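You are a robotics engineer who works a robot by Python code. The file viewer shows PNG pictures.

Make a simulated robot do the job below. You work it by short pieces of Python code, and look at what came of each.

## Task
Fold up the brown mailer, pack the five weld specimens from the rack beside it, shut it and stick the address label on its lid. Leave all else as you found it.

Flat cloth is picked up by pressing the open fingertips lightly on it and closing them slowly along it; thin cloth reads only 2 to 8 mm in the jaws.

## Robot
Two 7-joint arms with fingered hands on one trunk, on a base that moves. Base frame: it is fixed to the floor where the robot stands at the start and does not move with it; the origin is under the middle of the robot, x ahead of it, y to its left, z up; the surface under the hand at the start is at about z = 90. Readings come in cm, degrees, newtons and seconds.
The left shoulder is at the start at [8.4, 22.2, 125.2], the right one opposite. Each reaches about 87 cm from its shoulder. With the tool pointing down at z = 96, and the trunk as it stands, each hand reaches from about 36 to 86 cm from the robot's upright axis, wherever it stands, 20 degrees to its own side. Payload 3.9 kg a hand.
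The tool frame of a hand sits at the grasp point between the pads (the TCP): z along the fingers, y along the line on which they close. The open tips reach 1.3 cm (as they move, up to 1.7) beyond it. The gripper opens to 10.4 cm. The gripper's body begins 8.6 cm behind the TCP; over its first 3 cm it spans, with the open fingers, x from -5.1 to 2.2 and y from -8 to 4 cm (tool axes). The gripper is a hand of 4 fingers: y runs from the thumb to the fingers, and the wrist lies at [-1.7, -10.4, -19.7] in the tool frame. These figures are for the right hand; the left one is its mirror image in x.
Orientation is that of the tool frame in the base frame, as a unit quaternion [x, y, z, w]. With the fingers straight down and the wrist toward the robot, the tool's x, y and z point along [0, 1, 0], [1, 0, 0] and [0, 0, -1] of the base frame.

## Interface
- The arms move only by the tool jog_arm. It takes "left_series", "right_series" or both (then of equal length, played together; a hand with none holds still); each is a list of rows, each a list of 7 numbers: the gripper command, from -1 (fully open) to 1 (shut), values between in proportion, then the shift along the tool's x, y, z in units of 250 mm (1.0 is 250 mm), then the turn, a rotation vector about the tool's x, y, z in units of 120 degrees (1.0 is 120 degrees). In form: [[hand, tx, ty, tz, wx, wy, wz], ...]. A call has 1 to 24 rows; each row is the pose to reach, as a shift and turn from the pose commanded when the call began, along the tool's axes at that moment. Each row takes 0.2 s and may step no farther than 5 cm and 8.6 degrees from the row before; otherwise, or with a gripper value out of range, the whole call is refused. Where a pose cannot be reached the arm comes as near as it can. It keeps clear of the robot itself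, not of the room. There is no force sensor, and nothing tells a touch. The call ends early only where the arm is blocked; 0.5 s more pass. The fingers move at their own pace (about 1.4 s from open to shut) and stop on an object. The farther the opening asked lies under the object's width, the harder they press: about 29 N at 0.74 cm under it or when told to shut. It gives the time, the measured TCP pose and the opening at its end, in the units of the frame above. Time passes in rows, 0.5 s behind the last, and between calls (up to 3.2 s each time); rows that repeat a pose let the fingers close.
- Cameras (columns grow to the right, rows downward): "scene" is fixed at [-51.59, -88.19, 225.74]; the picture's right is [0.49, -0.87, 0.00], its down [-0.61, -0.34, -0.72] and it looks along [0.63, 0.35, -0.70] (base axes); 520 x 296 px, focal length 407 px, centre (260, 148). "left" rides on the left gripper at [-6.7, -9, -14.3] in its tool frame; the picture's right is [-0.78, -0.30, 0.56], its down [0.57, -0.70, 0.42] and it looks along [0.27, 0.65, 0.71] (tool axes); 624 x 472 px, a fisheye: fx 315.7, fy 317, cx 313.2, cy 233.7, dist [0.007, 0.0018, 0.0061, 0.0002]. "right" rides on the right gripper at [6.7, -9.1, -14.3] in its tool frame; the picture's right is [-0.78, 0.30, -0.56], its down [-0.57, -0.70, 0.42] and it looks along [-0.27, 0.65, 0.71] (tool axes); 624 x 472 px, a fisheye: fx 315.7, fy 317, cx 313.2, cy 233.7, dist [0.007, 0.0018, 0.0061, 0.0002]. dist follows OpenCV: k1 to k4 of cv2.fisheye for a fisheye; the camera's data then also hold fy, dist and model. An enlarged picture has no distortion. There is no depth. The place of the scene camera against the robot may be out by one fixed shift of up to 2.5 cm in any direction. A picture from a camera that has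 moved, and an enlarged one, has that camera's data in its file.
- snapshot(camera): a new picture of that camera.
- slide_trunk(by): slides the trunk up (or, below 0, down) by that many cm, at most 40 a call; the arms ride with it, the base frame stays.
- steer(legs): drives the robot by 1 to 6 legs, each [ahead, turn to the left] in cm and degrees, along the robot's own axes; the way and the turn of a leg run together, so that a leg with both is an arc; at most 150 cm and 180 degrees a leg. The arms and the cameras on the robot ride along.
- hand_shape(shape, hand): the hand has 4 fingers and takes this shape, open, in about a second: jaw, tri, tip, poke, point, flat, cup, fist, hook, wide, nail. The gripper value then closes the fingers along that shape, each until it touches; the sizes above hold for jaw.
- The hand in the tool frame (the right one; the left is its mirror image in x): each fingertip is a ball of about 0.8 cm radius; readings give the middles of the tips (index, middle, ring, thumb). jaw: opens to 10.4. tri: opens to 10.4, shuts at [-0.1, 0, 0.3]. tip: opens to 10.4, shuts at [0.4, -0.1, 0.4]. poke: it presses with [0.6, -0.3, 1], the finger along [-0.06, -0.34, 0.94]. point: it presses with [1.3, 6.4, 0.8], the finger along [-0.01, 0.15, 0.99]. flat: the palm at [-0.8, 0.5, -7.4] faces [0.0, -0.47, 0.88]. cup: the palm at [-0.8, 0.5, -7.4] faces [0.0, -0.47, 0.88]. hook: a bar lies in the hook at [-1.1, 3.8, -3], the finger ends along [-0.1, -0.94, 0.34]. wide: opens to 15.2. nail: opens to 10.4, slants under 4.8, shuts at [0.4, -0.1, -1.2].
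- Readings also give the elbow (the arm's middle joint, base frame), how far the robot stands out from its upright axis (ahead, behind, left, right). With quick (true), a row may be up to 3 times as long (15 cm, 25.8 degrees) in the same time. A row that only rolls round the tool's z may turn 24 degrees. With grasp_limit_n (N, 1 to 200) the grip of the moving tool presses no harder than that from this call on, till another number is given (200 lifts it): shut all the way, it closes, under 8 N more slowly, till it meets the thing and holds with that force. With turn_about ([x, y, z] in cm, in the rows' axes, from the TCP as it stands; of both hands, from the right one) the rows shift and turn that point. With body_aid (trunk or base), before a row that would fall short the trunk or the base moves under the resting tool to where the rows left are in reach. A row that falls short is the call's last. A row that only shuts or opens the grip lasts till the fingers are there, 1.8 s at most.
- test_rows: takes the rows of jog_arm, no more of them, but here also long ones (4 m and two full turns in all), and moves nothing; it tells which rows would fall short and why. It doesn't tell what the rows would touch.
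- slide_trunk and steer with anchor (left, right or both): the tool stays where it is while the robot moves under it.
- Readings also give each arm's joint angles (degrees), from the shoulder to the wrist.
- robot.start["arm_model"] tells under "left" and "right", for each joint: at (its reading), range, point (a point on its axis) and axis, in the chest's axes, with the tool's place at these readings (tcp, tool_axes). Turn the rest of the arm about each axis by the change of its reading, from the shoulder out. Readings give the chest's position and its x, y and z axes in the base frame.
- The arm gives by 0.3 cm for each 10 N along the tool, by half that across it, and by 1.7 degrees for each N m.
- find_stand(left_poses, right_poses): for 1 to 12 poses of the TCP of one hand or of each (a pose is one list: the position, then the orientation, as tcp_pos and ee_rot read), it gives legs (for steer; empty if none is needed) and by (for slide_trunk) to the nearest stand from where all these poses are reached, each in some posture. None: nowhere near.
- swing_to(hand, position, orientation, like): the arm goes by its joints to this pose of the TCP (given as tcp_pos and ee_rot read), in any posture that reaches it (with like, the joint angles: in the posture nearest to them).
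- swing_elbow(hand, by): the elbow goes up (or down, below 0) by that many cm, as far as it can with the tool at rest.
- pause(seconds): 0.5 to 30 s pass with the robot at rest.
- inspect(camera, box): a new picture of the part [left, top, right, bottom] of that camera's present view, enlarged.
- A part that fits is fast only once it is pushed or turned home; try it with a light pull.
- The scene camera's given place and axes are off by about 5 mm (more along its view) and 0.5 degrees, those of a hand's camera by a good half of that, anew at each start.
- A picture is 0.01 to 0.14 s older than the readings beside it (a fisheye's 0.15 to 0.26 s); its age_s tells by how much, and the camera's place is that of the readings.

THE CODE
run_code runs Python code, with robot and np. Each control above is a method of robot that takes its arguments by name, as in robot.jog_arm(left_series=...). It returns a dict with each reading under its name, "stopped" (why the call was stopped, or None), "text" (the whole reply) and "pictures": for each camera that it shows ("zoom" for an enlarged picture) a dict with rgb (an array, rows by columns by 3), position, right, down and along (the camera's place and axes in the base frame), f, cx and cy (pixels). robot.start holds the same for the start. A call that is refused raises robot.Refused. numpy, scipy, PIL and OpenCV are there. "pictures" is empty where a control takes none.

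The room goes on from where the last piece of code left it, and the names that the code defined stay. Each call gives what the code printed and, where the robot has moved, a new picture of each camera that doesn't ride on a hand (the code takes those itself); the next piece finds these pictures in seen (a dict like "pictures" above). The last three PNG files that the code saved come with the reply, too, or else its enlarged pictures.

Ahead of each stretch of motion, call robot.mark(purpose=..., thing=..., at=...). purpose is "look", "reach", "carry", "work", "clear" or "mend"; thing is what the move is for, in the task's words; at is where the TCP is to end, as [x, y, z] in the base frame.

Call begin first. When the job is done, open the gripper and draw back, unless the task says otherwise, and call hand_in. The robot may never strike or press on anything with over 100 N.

Request:
begin()

```text
The code runs in /workdir/runs/start0.
clock: 0.0
left_tcp_pos: [53.99, 21.15, 119.07]
left_ee_rot: [0.707, 0.707, 0.0, 0.0]
left_finger_gap: 10.37
left_shape: jaw
left_fingertips: [[-1.18, 5.91, 0.28], [1.14, 5.97, 0.45], [3.45, 6.02, 0.03], [-0.03, -6.0, 0.06]]
left_joint angles: [41.1, 41.7, -9.8, 126.8, 43.0, -115.1, 43.0]
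left_elbow: [28.1, 38.52, 111.69]
right_tcp_pos: [55.04, -25.37, 119.8]
right_ee_rot: [0.707, 0.707, 0.0, 0.0]
right_finger_gap: 10.36
right_shape: jaw
right_fingertips: [[1.19, 5.82, 0.32], [-1.14, 5.94, 0.34], [-3.51, 5.87, 0.03], [-0.06, -5.94, 0.11]]
right_joint angles: [44.0, 77.4, -19.6, 126.0, 69.0, -88.7, 51.7]
right_elbow: [20.93, -48.26, 123.79]
trunk travel left (down, up): [-70.0, 24.0]
robot x, y, heading: [0.22, -0.08, 0.3]
stands out: [62.8, 23.5, 46.1, 55.7]
chest position: [0.03, 0.11, 124.74]
chest axes: [[1.0, 0.0, -0.0002], [0.0, 1.0, 0.0], [0.0002, 0.0, 1.0]]
at 0 s; pictures: scene
```

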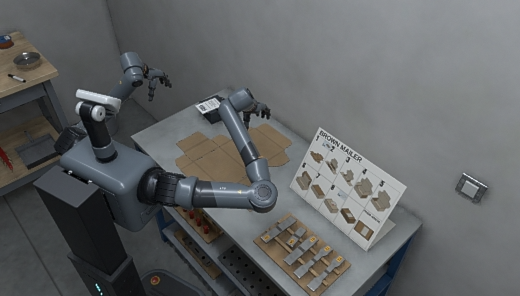

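```python
from PIL import Image
import os
print(os.getcwd())
print(robot.start.keys())
def save(p,name):
    Image.fromarray(np.asarray(p['rgb']).astype(np.uint8)).save(name)
r=robot.inspect(camera='scene',box=[280,115,415,255]); save(r['pictures']['zoom'],'card.png'); print(r['text']); print(r['pictures']['zoom']['rgb'].shape)
r=robot.snapshot(camera='left'); save(r['pictures']['left'],'l.png'); L0=r['pictures']['left']
print({k:v for k,v in L0.items() if k!='rgb'})
r=robot.snapshot(camera='right'); save(r['pictures']['right'],'r.png'); R0=r['pictures']['right']
print({k:v for k,v in R0.items() if k!='rgb'})
print(robot.start['arm_model'])
```

```text
/workdir/runs/start0
dict_keys(['stopped', 'text', 'clock', 'left_tcp_pos', 'left_ee_rot', 'left_finger_gap', 'left_shape', 'left_fingertips', 'left_joint angles', 'left_elbow', 'right_tcp_pos', 'right_ee_rot', 'right_finger_gap', 'right_shape', 'right_fingertips', 'right_joint angles', 'right_elbow', 'trunk travel left (down, up)', 'robot x, y, heading', 'stands out', 'chest position', 'chest axes', 'pictures', 'arm_model'])
2.11 times; it has an f, cx and cy of its own
(296, 520, 3)
{'position': array([ 44.99,  14.58, 133.31]), 'right': array([-0.2959, -0.7765, -0.5564]), 'down': array([-0.7012,  0.5721, -0.4255]), 'along': array([ 0.6487,  0.2643, -0.7137]), 'f': 315.7, 'cx': 313.2, 'cy': 233.7, 'fy': 317.0, 'dist': array([0.007 , 0.0018, 0.0061, 0.0002]), 'model': 'fisheye', 'age_s': 0.175}
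{'position': array([ 46.02, -18.6 , 134.19]), 'right': array([ 0.2969, -0.7748,  0.5581]), 'down': array([-0.7013, -0.5736, -0.4232]), 'along': array([ 0.6481, -0.2658, -0.7137]), 'f': 315.7, 'cx': 313.2, 'cy': 233.7, 'fy': 317.0, 'dist': array([0.007 , 0.0018, 0.0061, 0.0002]), 'model': 'fisheye', 'age_s': 0.185}
{'left': {'at': [41.15, 41.72, -9.79, 126.76, 42.96, -115.12, 43.04], 'range': [[-66.0, 170.0], [-23.0, 147.0], [-147.0, 147.0], [2.0, 144.0], [-164.0, 164.0], [-115.0, 115.0], [-172.0, 172.0]], 'point': [[6.98, 15.36, 0.01], [8.33, 22.16, 0.49], [13.52, 27.36, -4.12], [27.99, 38.52, -13.32], [33.81, 32.63, -5.62], [43.49, 22.81, 14.0], [46.8, 22.81, 9.6]], 'axis': [[0.0001, -0.9553, -0.2955], [0.7529, -0.1944, 0.6288], [-0.5987, -0.5991, 0.5316], [0.1413, -0.7323, -0.6662], [-0.2733, 0.6179, -0.7372], [-0.5451, -0.731, -0.4106], [-0.6016, -0.0001, 0.7988]], 'slides': [False, False, False, False, False, False, False], 'tcp': [53.93, 21.13, -5.66], 'tool_axes': [[-0.0002, 1.0, 0.0], [1.0, 0.0002, -0.0002], [-0.0002, 0.0, -1.0]]}, 'right': {'at': [44.01, 77.4, -19.61, 126.03, 69.03, -88.67, 51.74], 'range': [[-66.0, 170.0], [-23.0, 147.0], [-147.0, 147.0], [2.0, 144.0], [-164.0, 164.0], [-115.0, 115.0], [-172.0, 172.0]], 'point': [[6.98, -15.35, 0.01], [8.4, -22.13, 0.56], [11.4, -30.24, -0.18], [21.01, -48.29, -0.77], [28.93, -41.47, 3.54], [44.57, -27.09, 14.65], [47.88, -27.09, 10.26]], 'axis': [[-0.0001, -0.9553, 0.2955], [-0.7191, -0.2053, -0.6639], [0.3452, -0.9347, -0.0848], [-0.3267, -0.2044, 0.9228], [0.5085, 0.785, 0.3539], [0.627, -0.6193, 0.4727], [0.6019, -0.0002, -0.7986]], 'slides': [False, False, False, False, False, False, False], 'tcp': [55.02, -25.42, -5.0], 'tool_axes': [[0.0002, 1.0, -0.0001], [1.0, -0.0002, 0.0001], [0.0001, -0.0001, -1.0]]}}
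at 0 s; pictures: card.png, l.png, r.png
```

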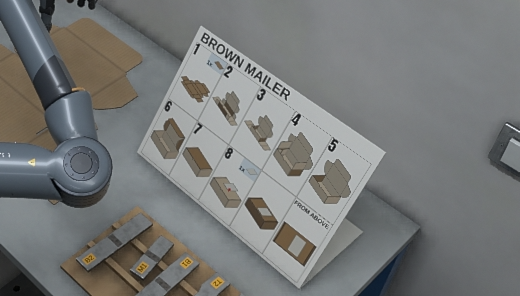

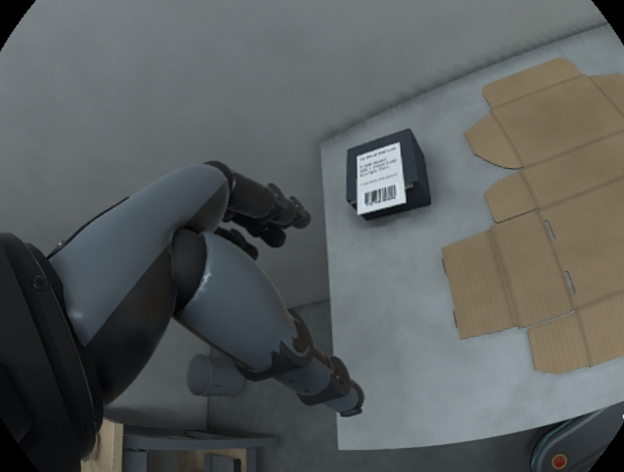

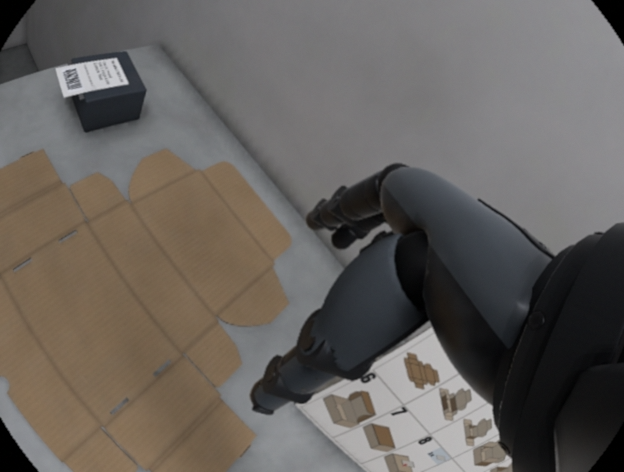

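```python
def zoom(cam,box,name,scale=2):
    r=robot.inspect(camera=cam,box=box); p=r['pictures']['zoom']
    im=Image.fromarray(np.asarray(p['rgb']).astype(np.uint8))
    im=im.resize((im.width*scale,im.height*scale),Image.LANCZOS); im.save(name)
    print(r['text'])
    return p
zoom('scene',[300,135,375,185],'c1.png')
zoom('scene',[335,160,405,215],'c2.png')
zoom('scene',[290,165,365,220],'c3.png')
```

```text
5.92 times; it has an f, cx and cy of its own
5.38 times; it has an f, cx and cy of its own
5.38 times; it has an f, cx and cy of its own
at 0 s; pictures: c1.png, c2.png, c3.png
```

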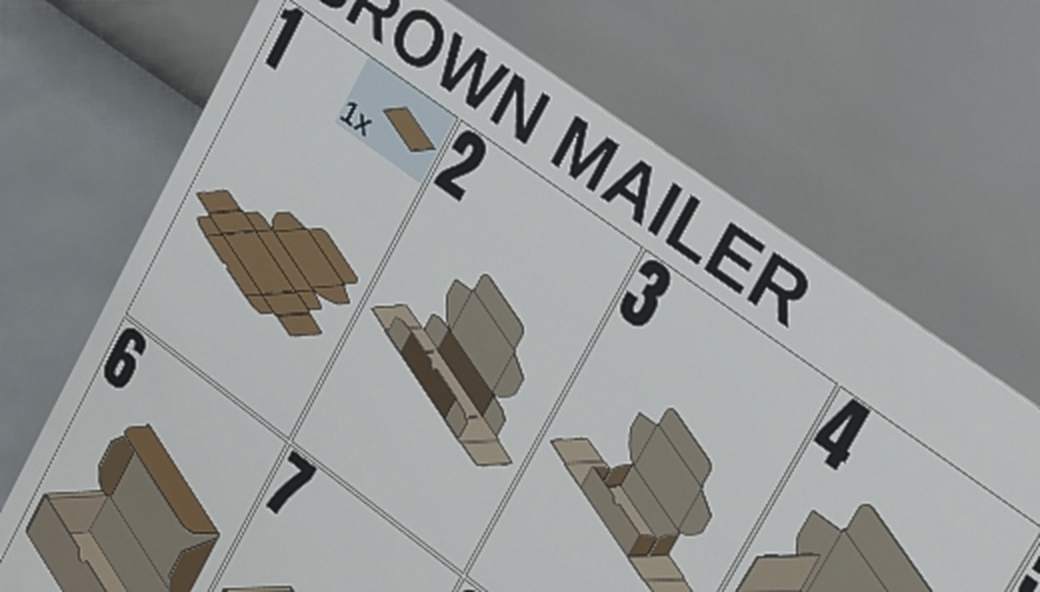

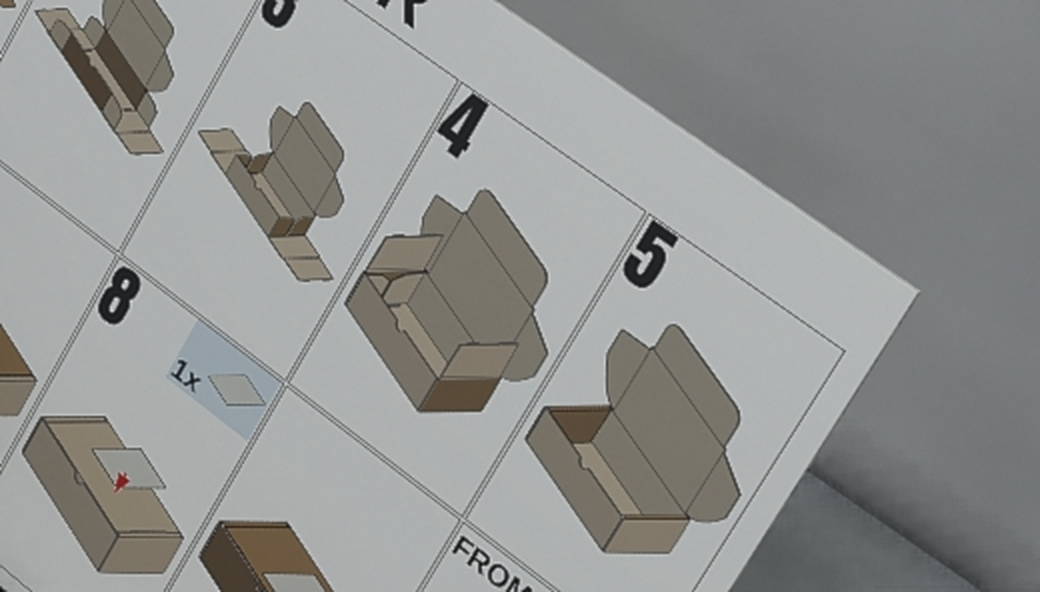

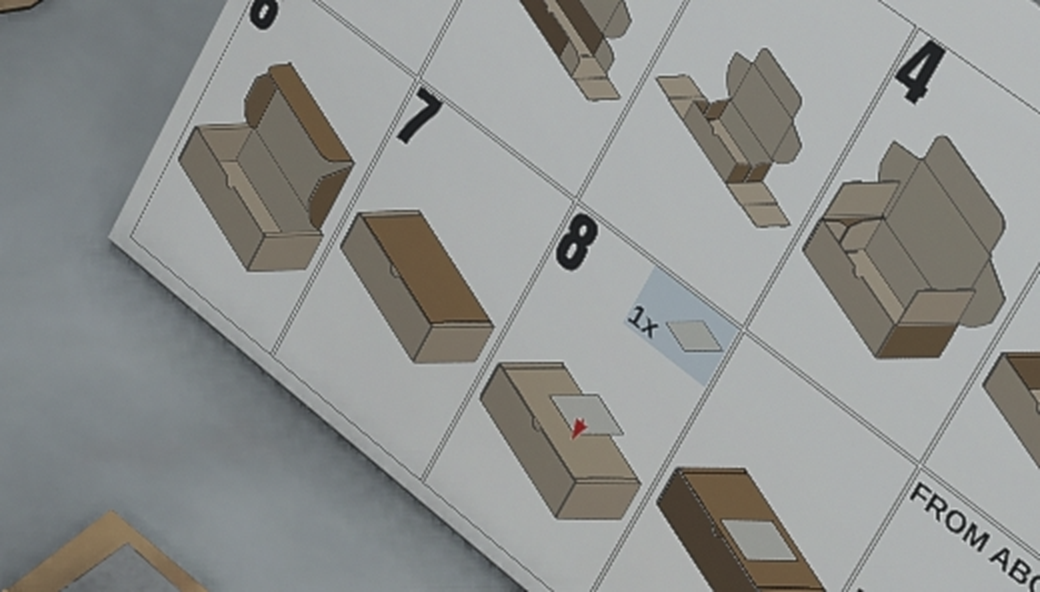

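```python
zoom('scene',[320,190,395,250],'c4.png')
zoom('scene',[245,205,360,296],'rack.png')
zoom('left',[330,115,450,235],'label.png')
```

```text
4.93 times; it has an f, cx and cy of its own
3.25 times; it has an f, cx and cy of its own
4.57 times; it has an f, cx and cy of its own
at 0 s; pictures: c4.png, rack.png, label.png
```

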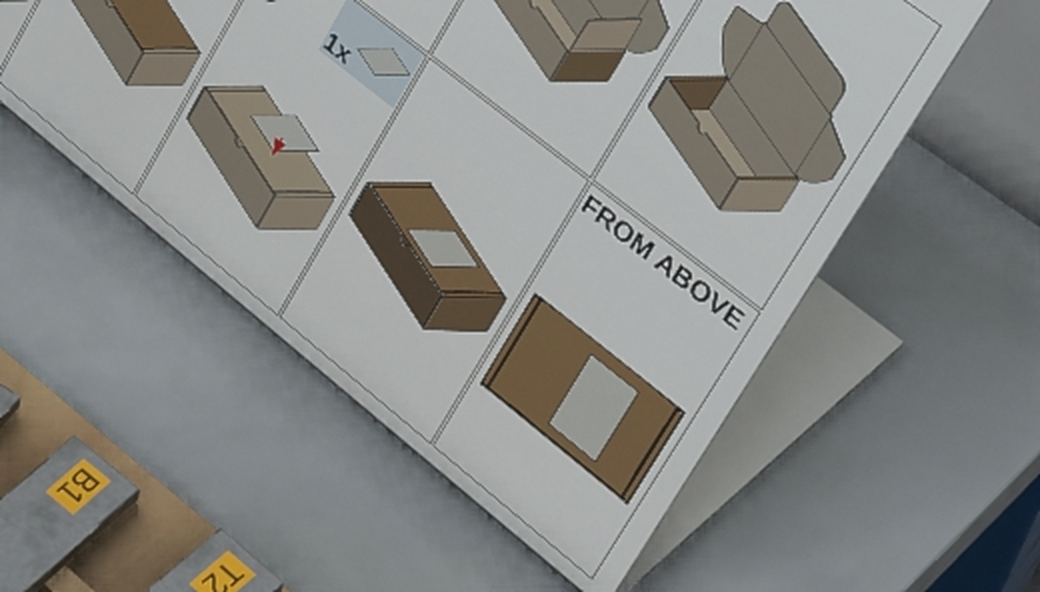

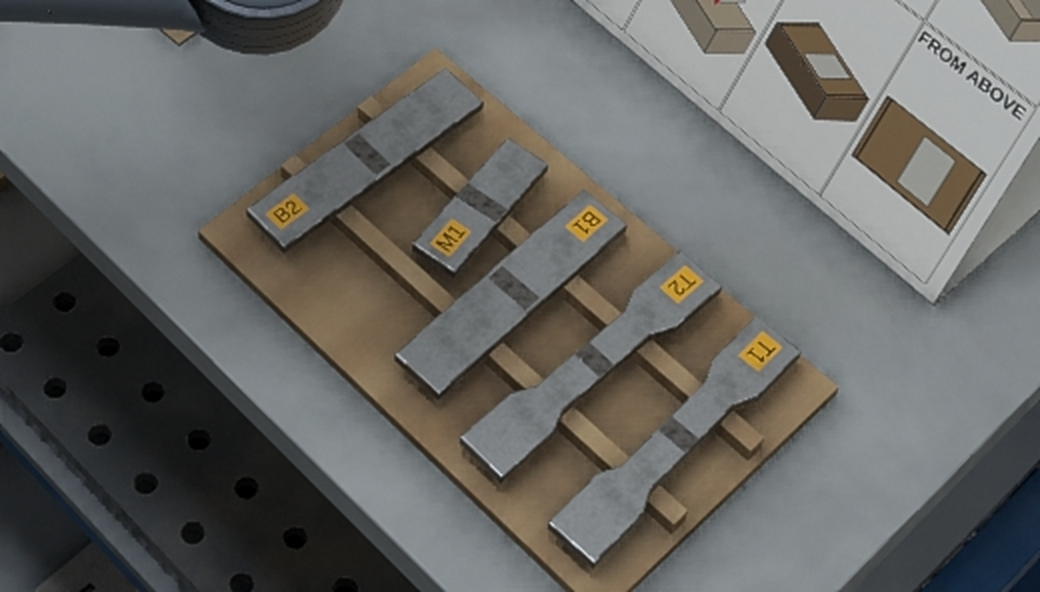

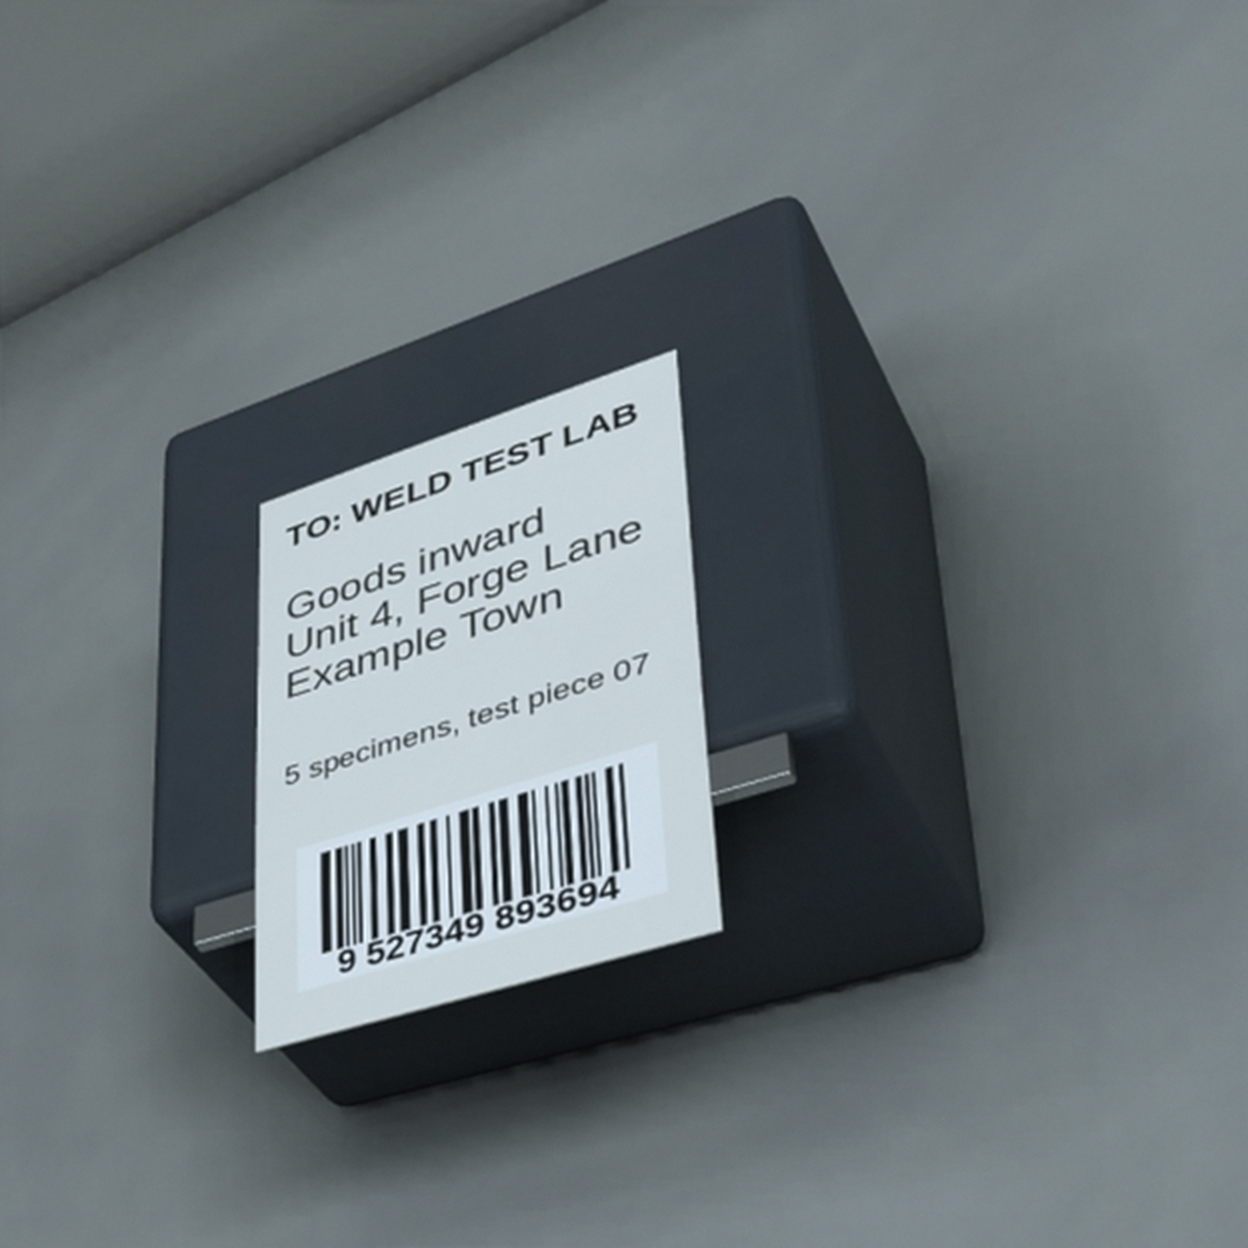

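```python
import cv2
from scipy.spatial.transform import Rotation as Rot
from PIL import ImageDraw
def proj(p,P):
    P=np.asarray(P,float); d=P-np.asarray(p['position'])
    x=d@np.asarray(p['right']); y=d@np.asarray(p['down']); z=d@np.asarray(p['along'])
    if p.get('model')=='fisheye':
        r=np.hypot(x,y); th=np.arctan2(r,z); k=p['dist']
        td=th*(1+k[0]*th**2+k[1]*th**4+k[2]*th**6+k[3]*th**8)
        s=td/np.maximum(r,1e-9)
        return np.stack([p['cx']+p['f']*x*s,p['cy']+p['fy']*y*s],-1)
    z=np.where(z>1e-3,z,1e-3)
    return np.stack([p['cx']+p['f']*x/z,p['cy']+p.get('fy',p['f'])*y/z],-1)
def ray(p,uv):
    u,v=uv
    a=(u-p['cx'])/p['f']; b=(v-p['cy'])/p.get('fy',p['f'])
    if p.get('model')=='fisheye':
        td=np.hypot(a,b); th=td; k=p['dist']
        for _ in range(20): th=td/(1+k[0]*th**2+k[1]*th**4+k[2]*th**6+k[3]*th**8)
        s=np.sin(th)/max(td,1e-9); d=np.array([a*s,b*s,np.cos(th)])
    else: d=np.array([a,b,1.])
    D=d[0]*np.asarray(p['right'])+d[1]*np.asarray(p['down'])+d[2]*np.asarray(p['along'])
    return np.asarray(p['position'],float),D/np.linalg.norm(D)
def onz(p,uv,z):
    o,d=ray(p,uv); return o+d*(z-o[2])/d[2]
def tri(*obs):
    A=np.zeros((3,3));b=np.zeros(3); rs=[]
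    for p,uv in obs:
        o,d=ray(p,uv); M=np.eye(3)-np.outer(d,d); A+=M;b+=M@o; rs.append((o,M))
    X=np.linalg.solve(A,b)
    return X,[round(float(np.linalg.norm(M@(X-o))),2) for o,M in rs]
def ortho(ps,z,xr,yr,s=20,name=None,grid=5):
    # up = +x, left = +y
    if isinstance(ps,dict): ps=[ps]
    H=int((xr[1]-xr[0])*s);W=int((yr[1]-yr[0])*s)
    X=xr[1]-(np.arange(H))/s; Y=yr[1]-(np.arange(W))/s
    P=np.stack([np.repeat(X[:,None],W,1),np.repeat(Y[None],H,0),np.full((H,W),z)],-1)
    out=np.zeros((H,W,3),np.uint8); best=np.full((H,W),1e9)
    for p in ps:
        uv=proj(p,P).astype(np.float32); rgb=np.asarray(p['rgb']).astype(np.uint8)
        im=cv2.remap(rgb,uv[...,0],uv[...,1],cv2.INTER_CUBIC)
        h,w=rgb.shape[:2]
        ok=(uv[...,0]>1)&(uv[...,0]<w-2)&(uv[...,1]>1)&(uv[...,1]<h-2)
        sc=np.hypot(uv[...,0]-w/2,uv[...,1]-h/2); m=ok&(sc<best)
        out[m]=im[m]; best[m]=sc[m]
    im=Image.fromarray(out); d=ImageDraw.Draw(im,'RGBA')
    if grid:
        for x in np.arange(np.ceil(xr[0]/grid)*grid,xr[1],grid):
            r=(xr[1]-x)*s; d.line([(0,r),(W,r)],fill=(0,255,255,50)); d.text((2,r-11),'%g'%x,fill=(255,255,0,255))
        for y in np.arange(np.ceil(yr[0]/grid)*grid,yr[1],grid):
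            c=(yr[1]-y)*s; d.line([(c,0),(c,H)],fill=(0,255,255,50)); d.text((c+2,2),'%g'%y,fill=(255,255,0,255))
    if name: im.save(name)
    return im
def tiles(cam,box,nx,ny):
    out=[]
    w=(box[2]-box[0])/nx;h=(box[3]-box[1])/ny
    for i in range(nx):
        for j in range(ny):
            b=[box[0]+i*w-4,box[1]+j*h-4,box[0]+(i+1)*w+4,box[1]+(j+1)*h+4]
            W,H=(520,296) if cam=='scene' else (624,472)
            b=[max(0,b[0]),max(0,b[1]),min(W,b[2]),min(H,b[3])]
            out.append(robot.inspect(camera=cam,box=[int(v) for v in b])['pictures']['zoom'])
    return out
S0=robot.start['pictures']['scene']
TL=tiles('left',[320,30,624,460],2,3)
TR=tiles('right',[0,40,320,472],2,3)
TS=tiles('scene',[120,80,430,296],4,4)
ortho(TL,90,[30,90],[-35,35],18,'oL.png');ortho(TR,90,[30,90],[-35,35],18,'oR.png');ortho(TS,90,[25,95],[-80,35],12,'oS.png');
```

```text
at 0 s; pictures: oL.png, oR.png, oS.png
```

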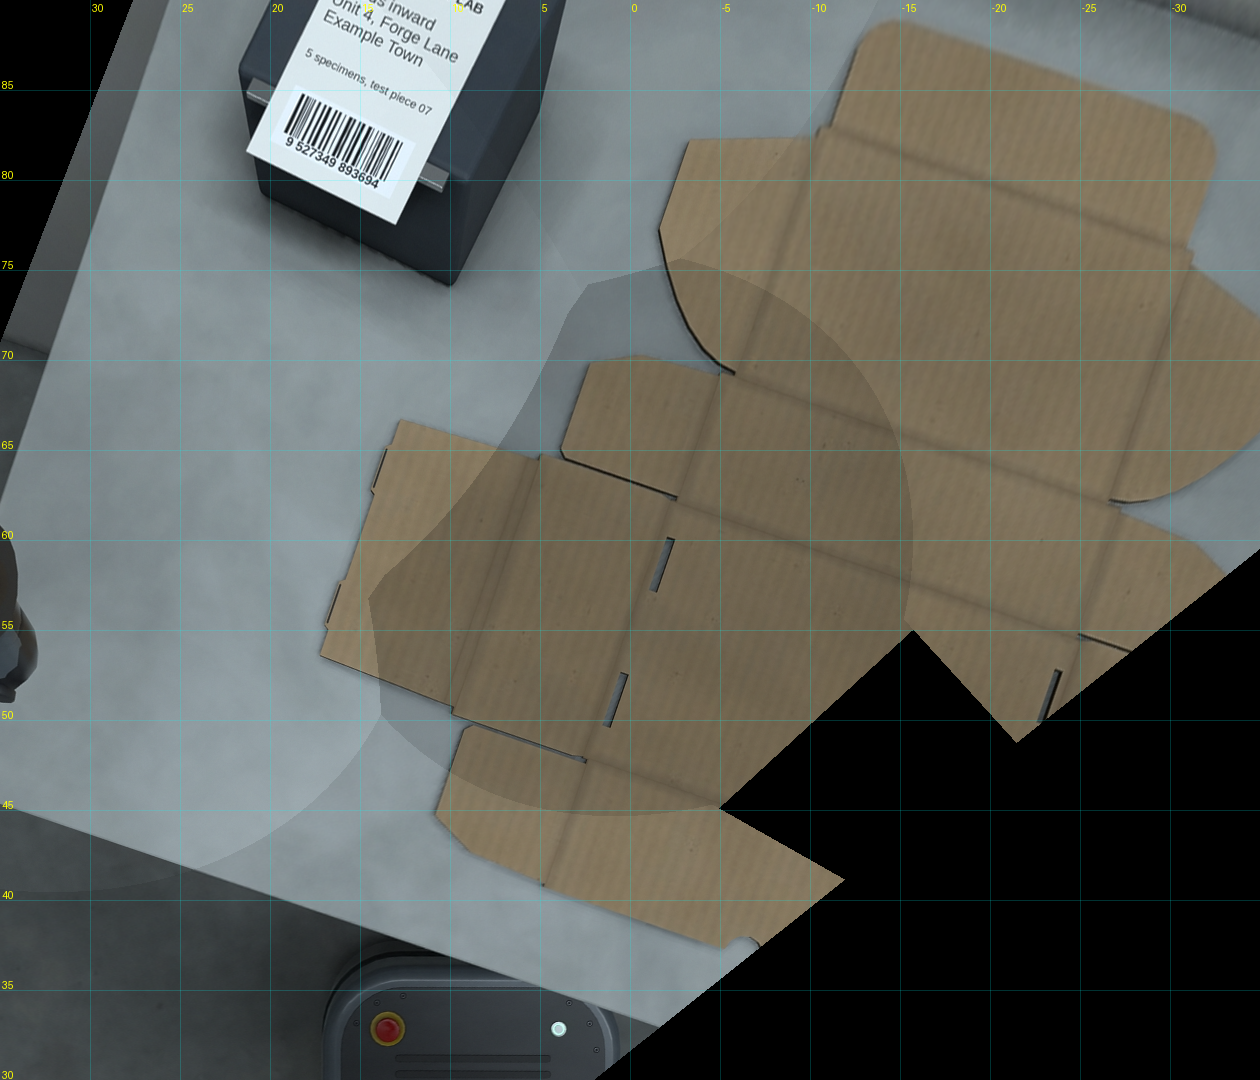

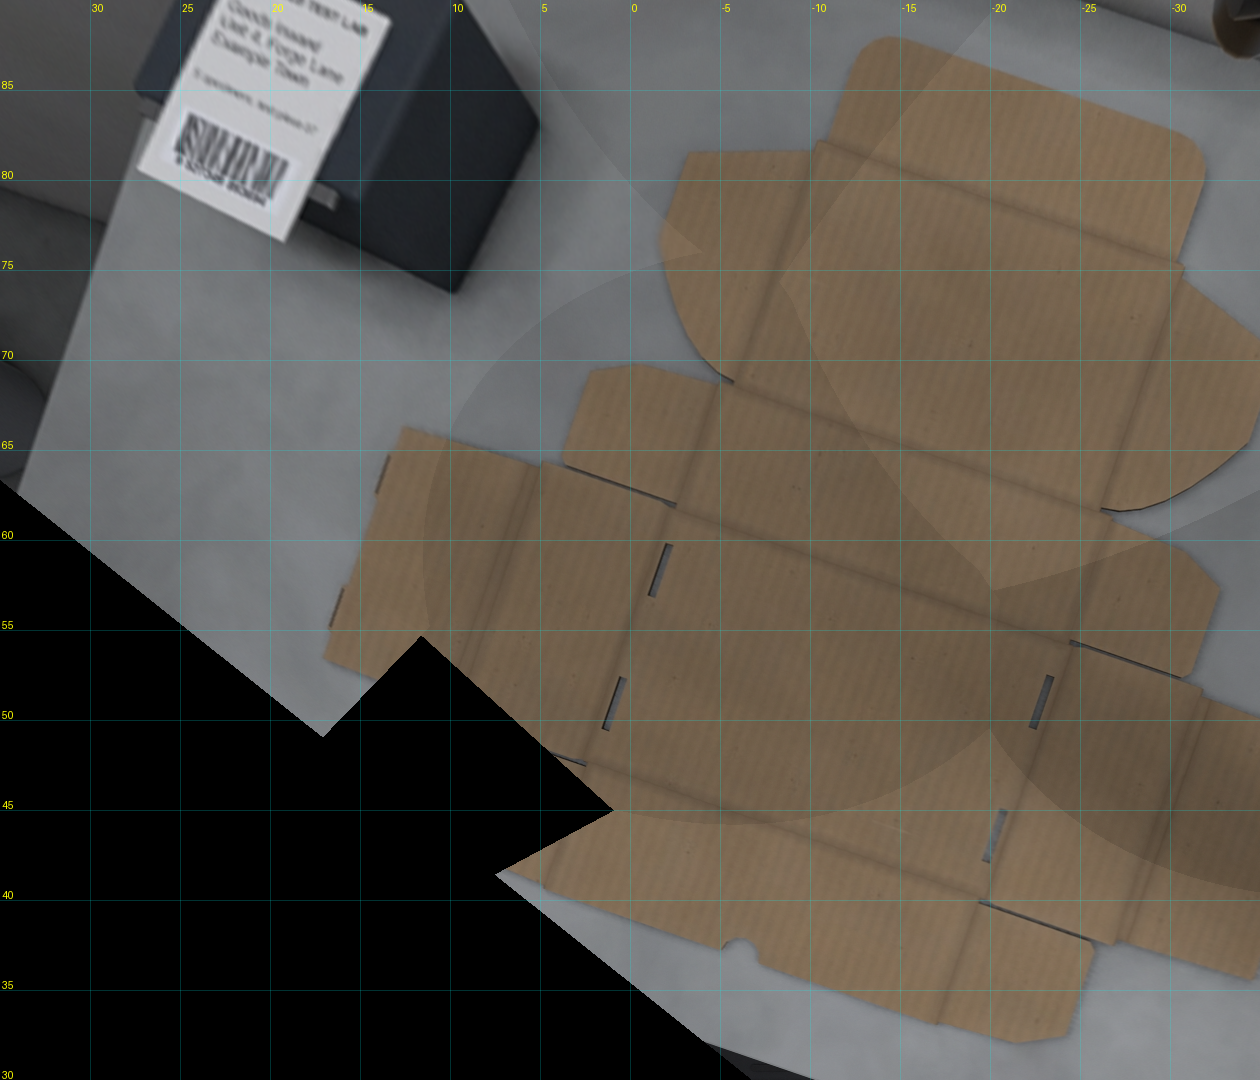

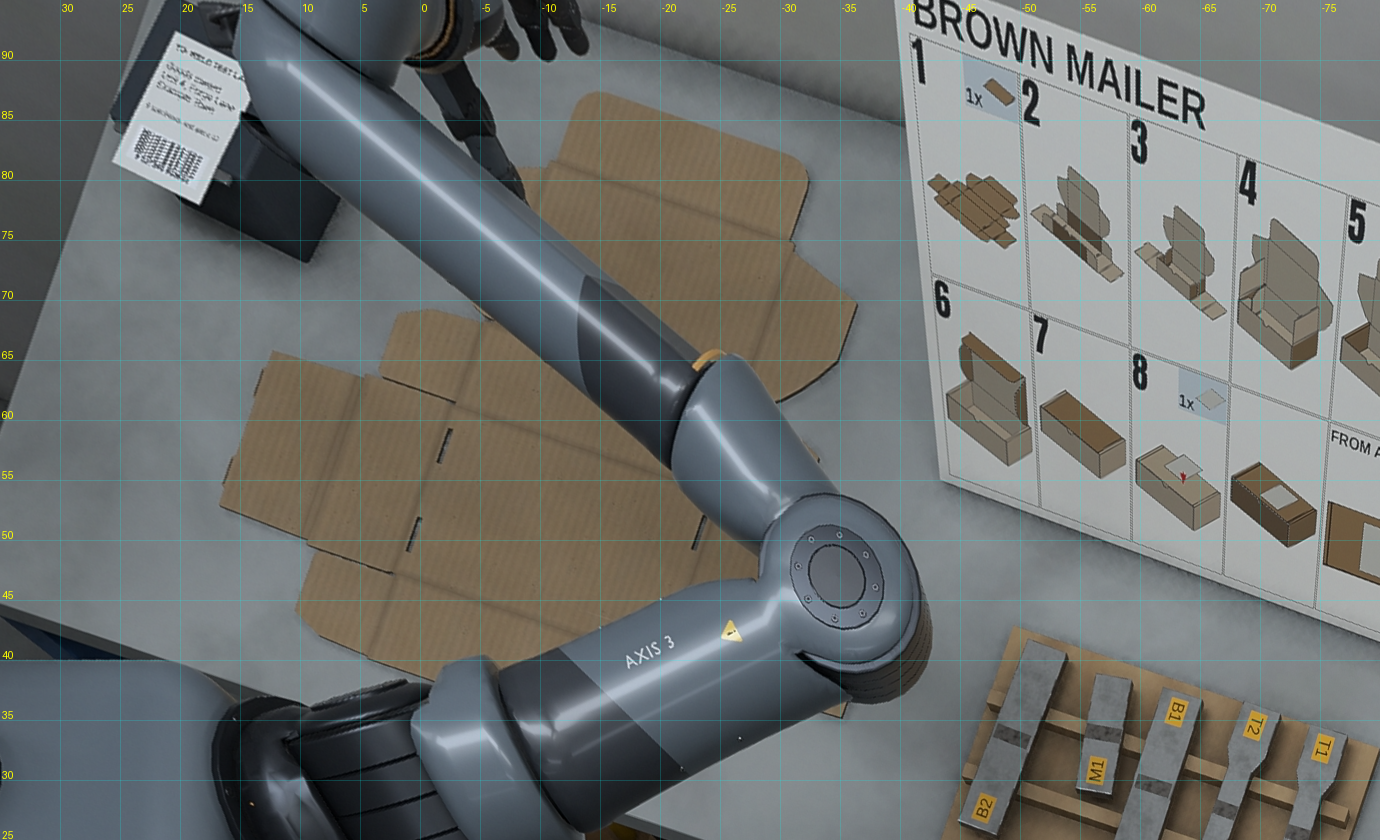

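```python
zoom('scene',[165,125,240,185],'z1.png')
zoom('left',[430,220,560,350],'z2.png',1)
zoom('left',[450,50,590,190],'z3.png',1)
```

```text
4.93 times; it has an f, cx and cy of its own
3.02 times; it has an f, cx and cy of its own
2.12 times; it has an f, cx and cy of its own
at 0 s; pictures: z1.png, z2.png, z3.png
```

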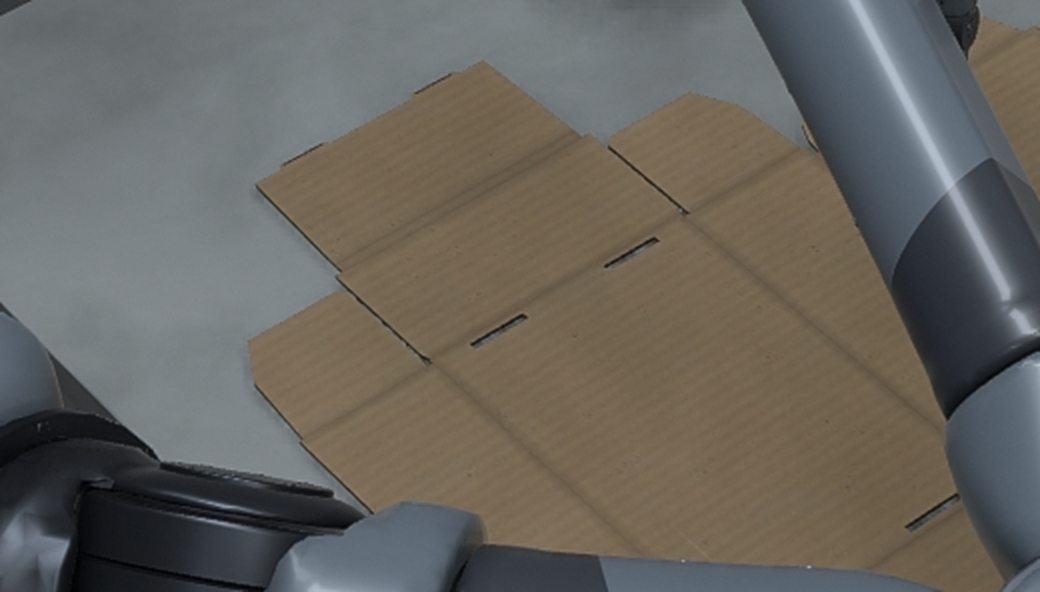

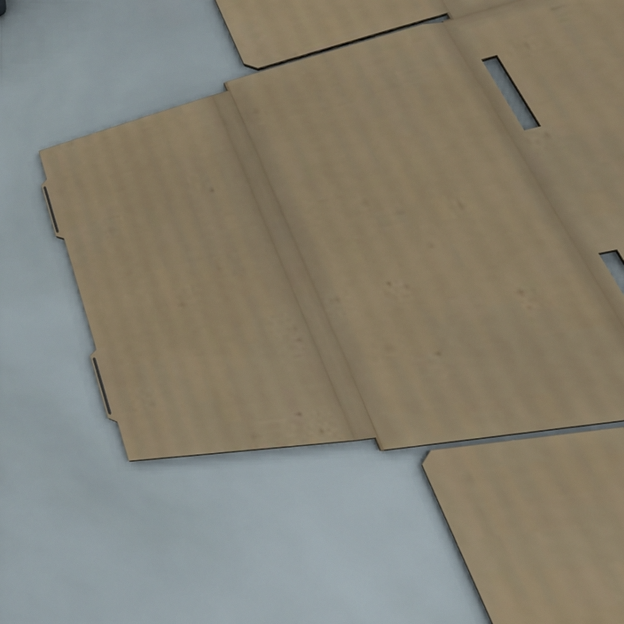

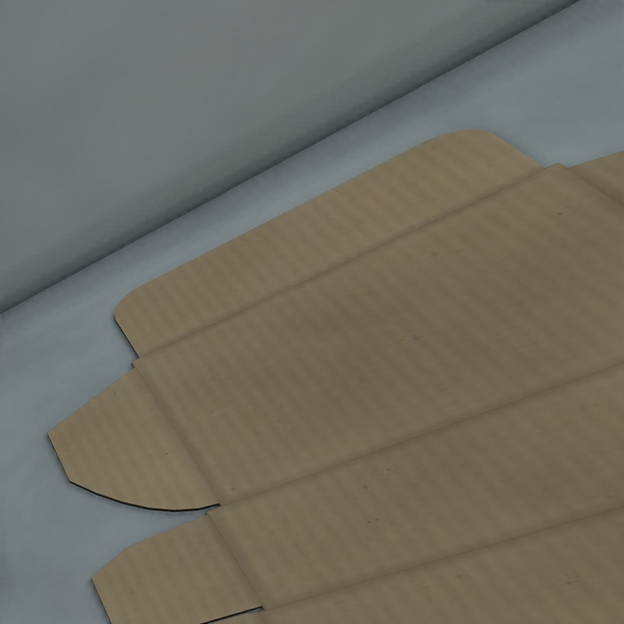

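```python
def plane_view(ps,O,A,B,ar,br,s=20,name=None,grid=5):
    # picture: right = A, up = B
    if isinstance(ps,dict): ps=[ps]
    O=np.array(O,float);A=np.array(A,float);B=np.array(B,float)
    H=int((br[1]-br[0])*s);W=int((ar[1]-ar[0])*s)
    b=br[1]-np.arange(H)/s; a=ar[0]+np.arange(W)/s
    P=O+a[None,:,None]*A+b[:,None,None]*B
    out=np.zeros((H,W,3),np.uint8); best=np.full((H,W),1e9)
    for p in ps:
        uv=proj(p,P).astype(np.float32); rgb=np.asarray(p['rgb']).astype(np.uint8)
        im=cv2.remap(rgb,uv[...,0],uv[...,1],cv2.INTER_CUBIC)
        h,w=rgb.shape[:2]
        ok=(uv[...,0]>1)&(uv[...,0]<w-2)&(uv[...,1]>1)&(uv[...,1]<h-2)
        sc=np.hypot(uv[...,0]-w/2,uv[...,1]-h/2); m=ok&(sc<best)
        out[m]=im[m]; best[m]=sc[m]
    im=Image.fromarray(out); d=ImageDraw.Draw(im,'RGBA')
    if grid:
        for x in np.arange(np.ceil(br[0]/grid)*grid,br[1],grid):
            r=(br[1]-x)*s; d.line([(0,r),(W,r)],fill=(0,255,255,50)); d.text((2,r-11),'%g'%x,fill=(255,255,0,255))
        for y in np.arange(np.ceil(ar[0]/grid)*grid,ar[1],grid):
            c=(y-ar[0])*s; d.line([(c,0),(c,H)],fill=(0,255,255,50)); d.text((c+2,2),'%g'%y,fill=(255,255,0,255))
    if name: im.save(name)
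    return im
# work frame: X to the right along the box, Y away from the robot, Z up, origin at the middle of the box's floor on the table
ang=np.radians(-18.7)
EY=np.array([np.cos(ang),np.sin(ang),0]); EX=np.array([np.sin(ang),-np.cos(ang),0]); EZ=np.array([0,0,1.])
O0=np.array([50.75,-10.9,90.0])
plane_view(TL,O0+[0,0,.2],EX,EY,[-32,32],[-20,42],20,'oL.png');plane_view(TR,O0+[0,0,.2],EX,EY,[-32,32],[-20,42],20,'oR.png')
pc=robot.inspect(camera='scene',box=[280,115,415,255])['pictures']['zoom']
TC=tiles('scene',[285,120,410,255],2,3)
c=[(201,26),(385,153),(300,288),(136,152)]
b0=onz(pc,c[3],90.2);b1=onz(pc,c[2],90.2);print(b0,b1)
A=(b1-b0)/np.linalg.norm(b1-b0)
o,d=ray(pc,c[0]); t=((b0-o)@A)/(d@A); t0=o+t*d; print(t0)
B=(t0-b0)/np.linalg.norm(t0-b0)
plane_view(TC,b0,A,B,[0,np.linalg.norm(b1-b0)],[0,np.linalg.norm(t0-b0)],32,'card.png',grid=0);
```

```text
[ 54.89621418 -43.25357875  90.2       ] [ 40.61948301 -82.99805278  90.2       ]
[ 69.72343912 -48.57971049 115.56772056]
at 0 s; pictures: oL.png, oR.png, card.png
```

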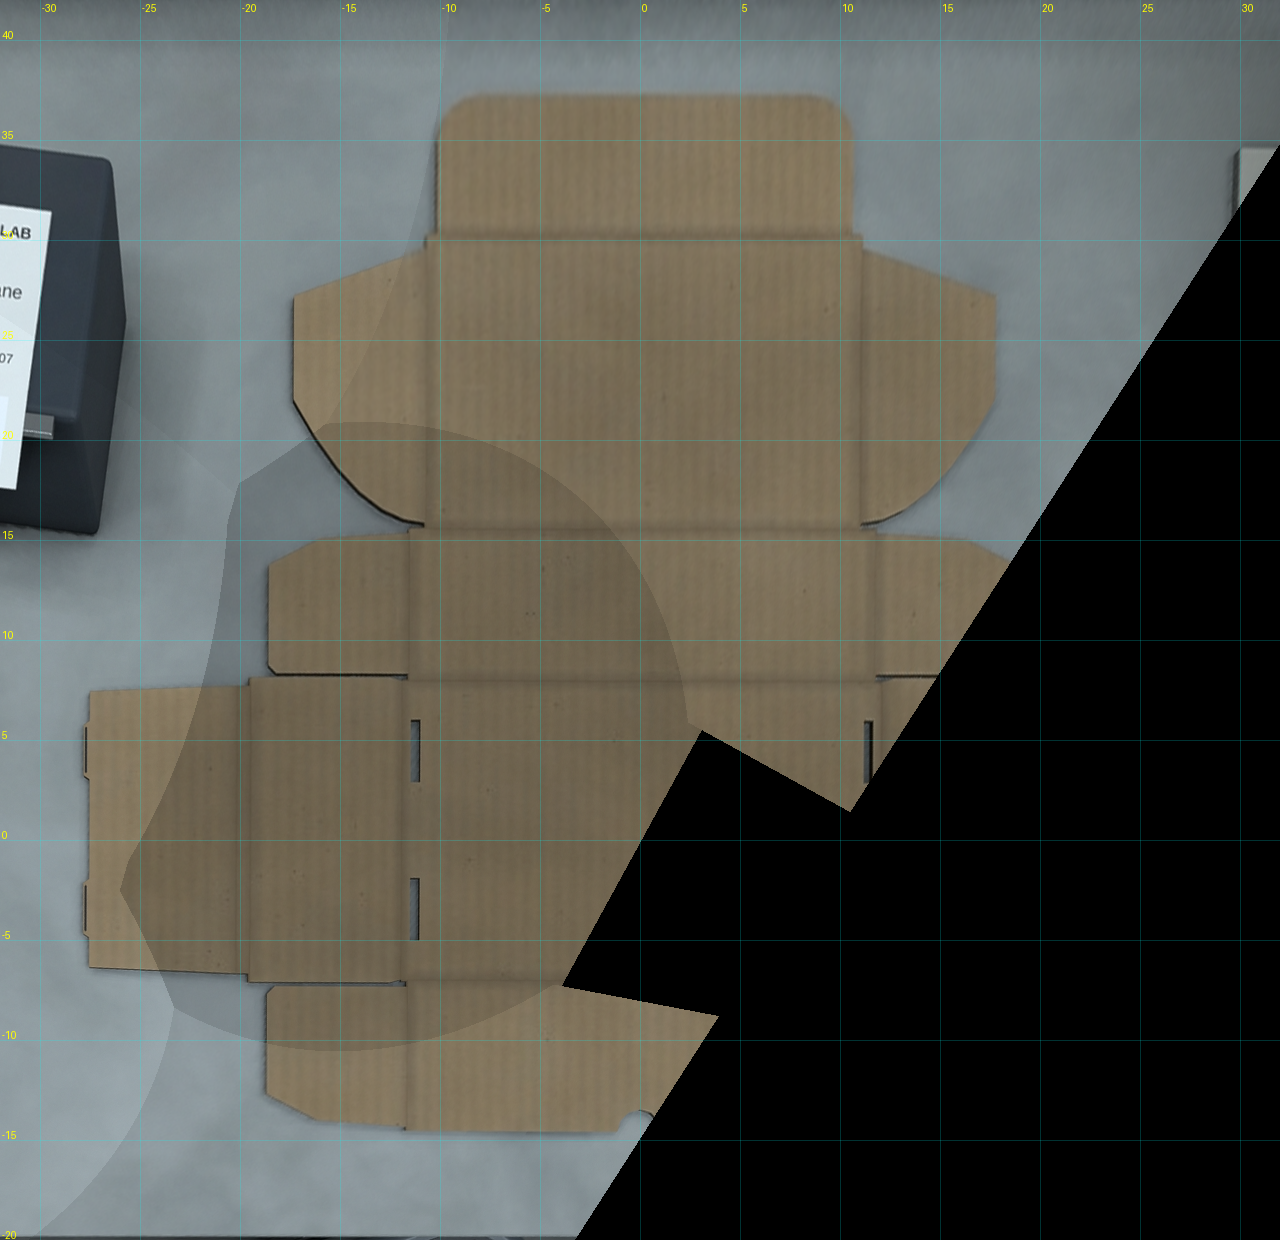

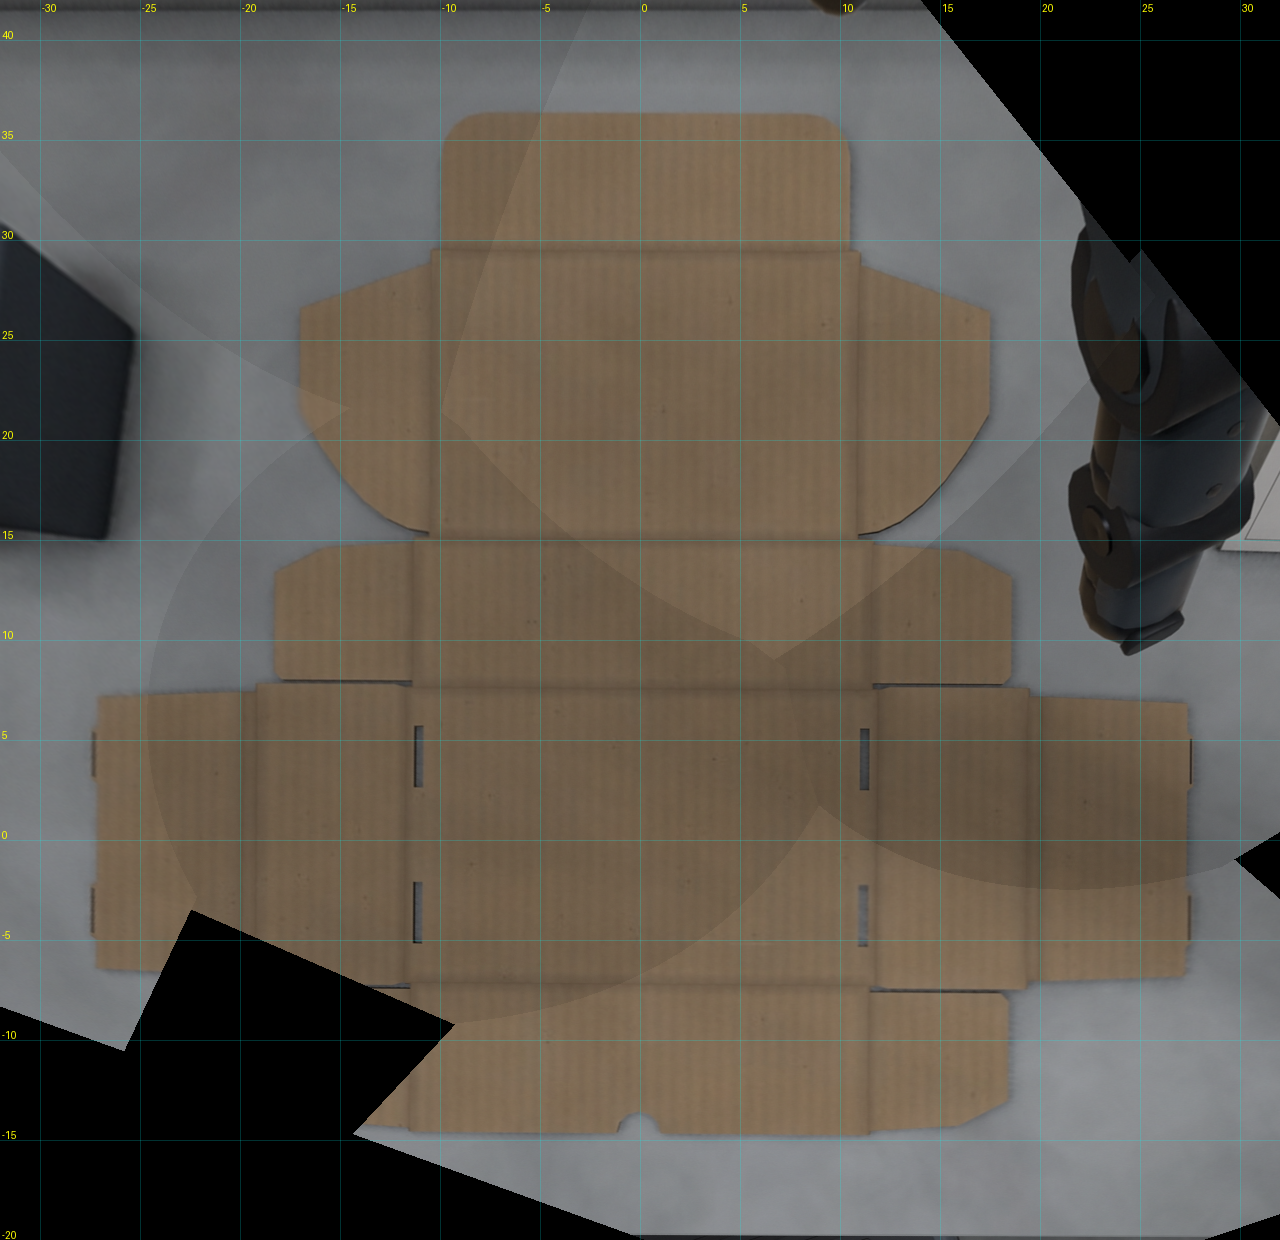

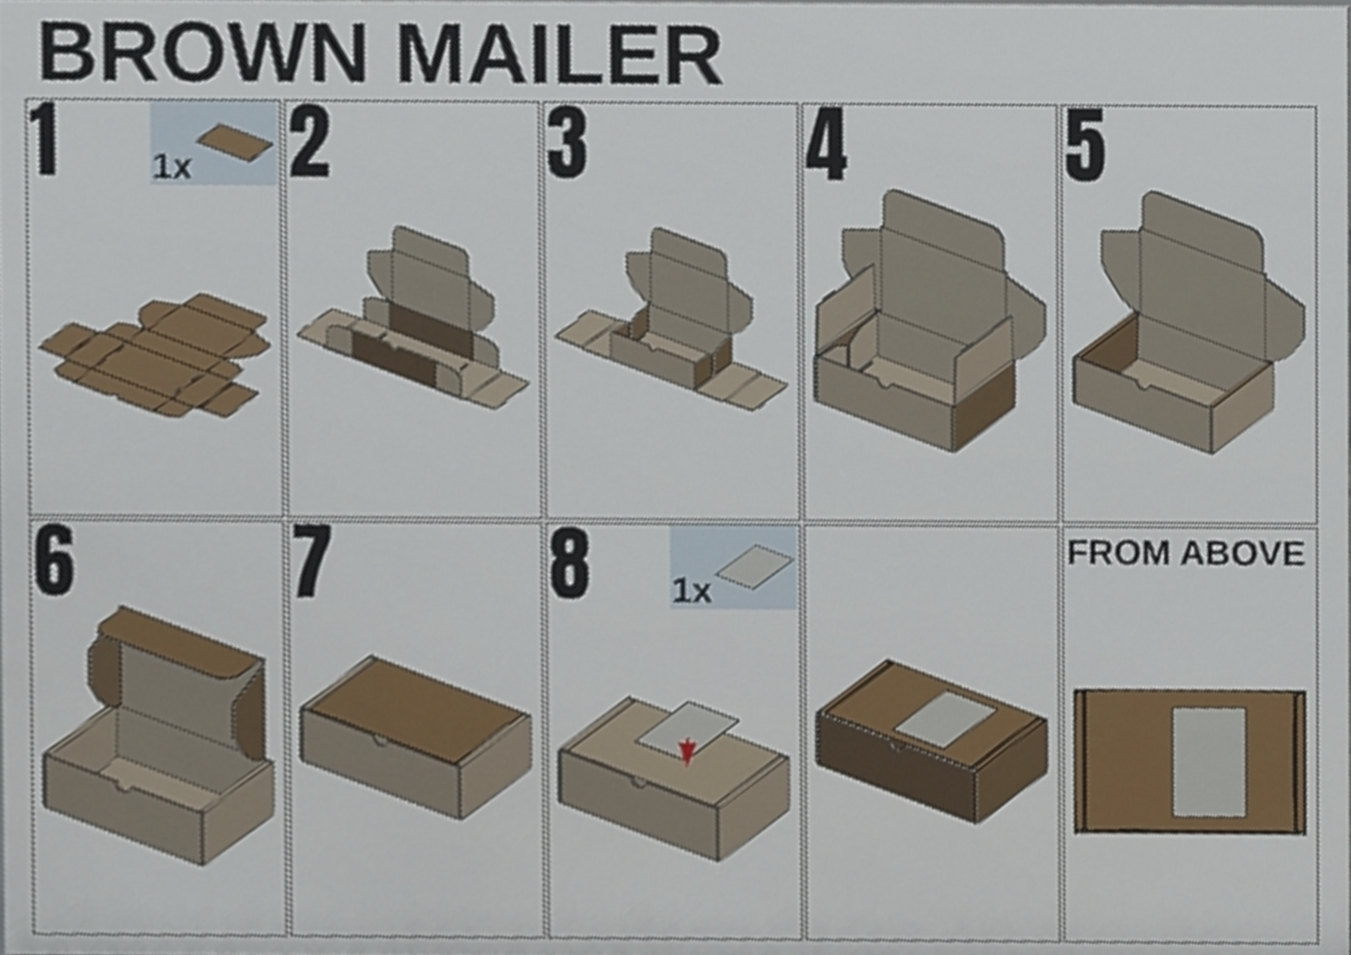

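```python
zoom('scene',[105,45,185,105],'z1.png')
zoom('scene',[210,80,290,135],'z2.png')
zoom('right',[235,330,335,430],'z3.png',1)
```

```text
4.93 times; it has an f, cx and cy of its own
5.38 times; it has an f, cx and cy of its own
4.78 times; it has an f, cx and cy of its own
at 0 s; pictures: z1.png, z2.png, z3.png
```

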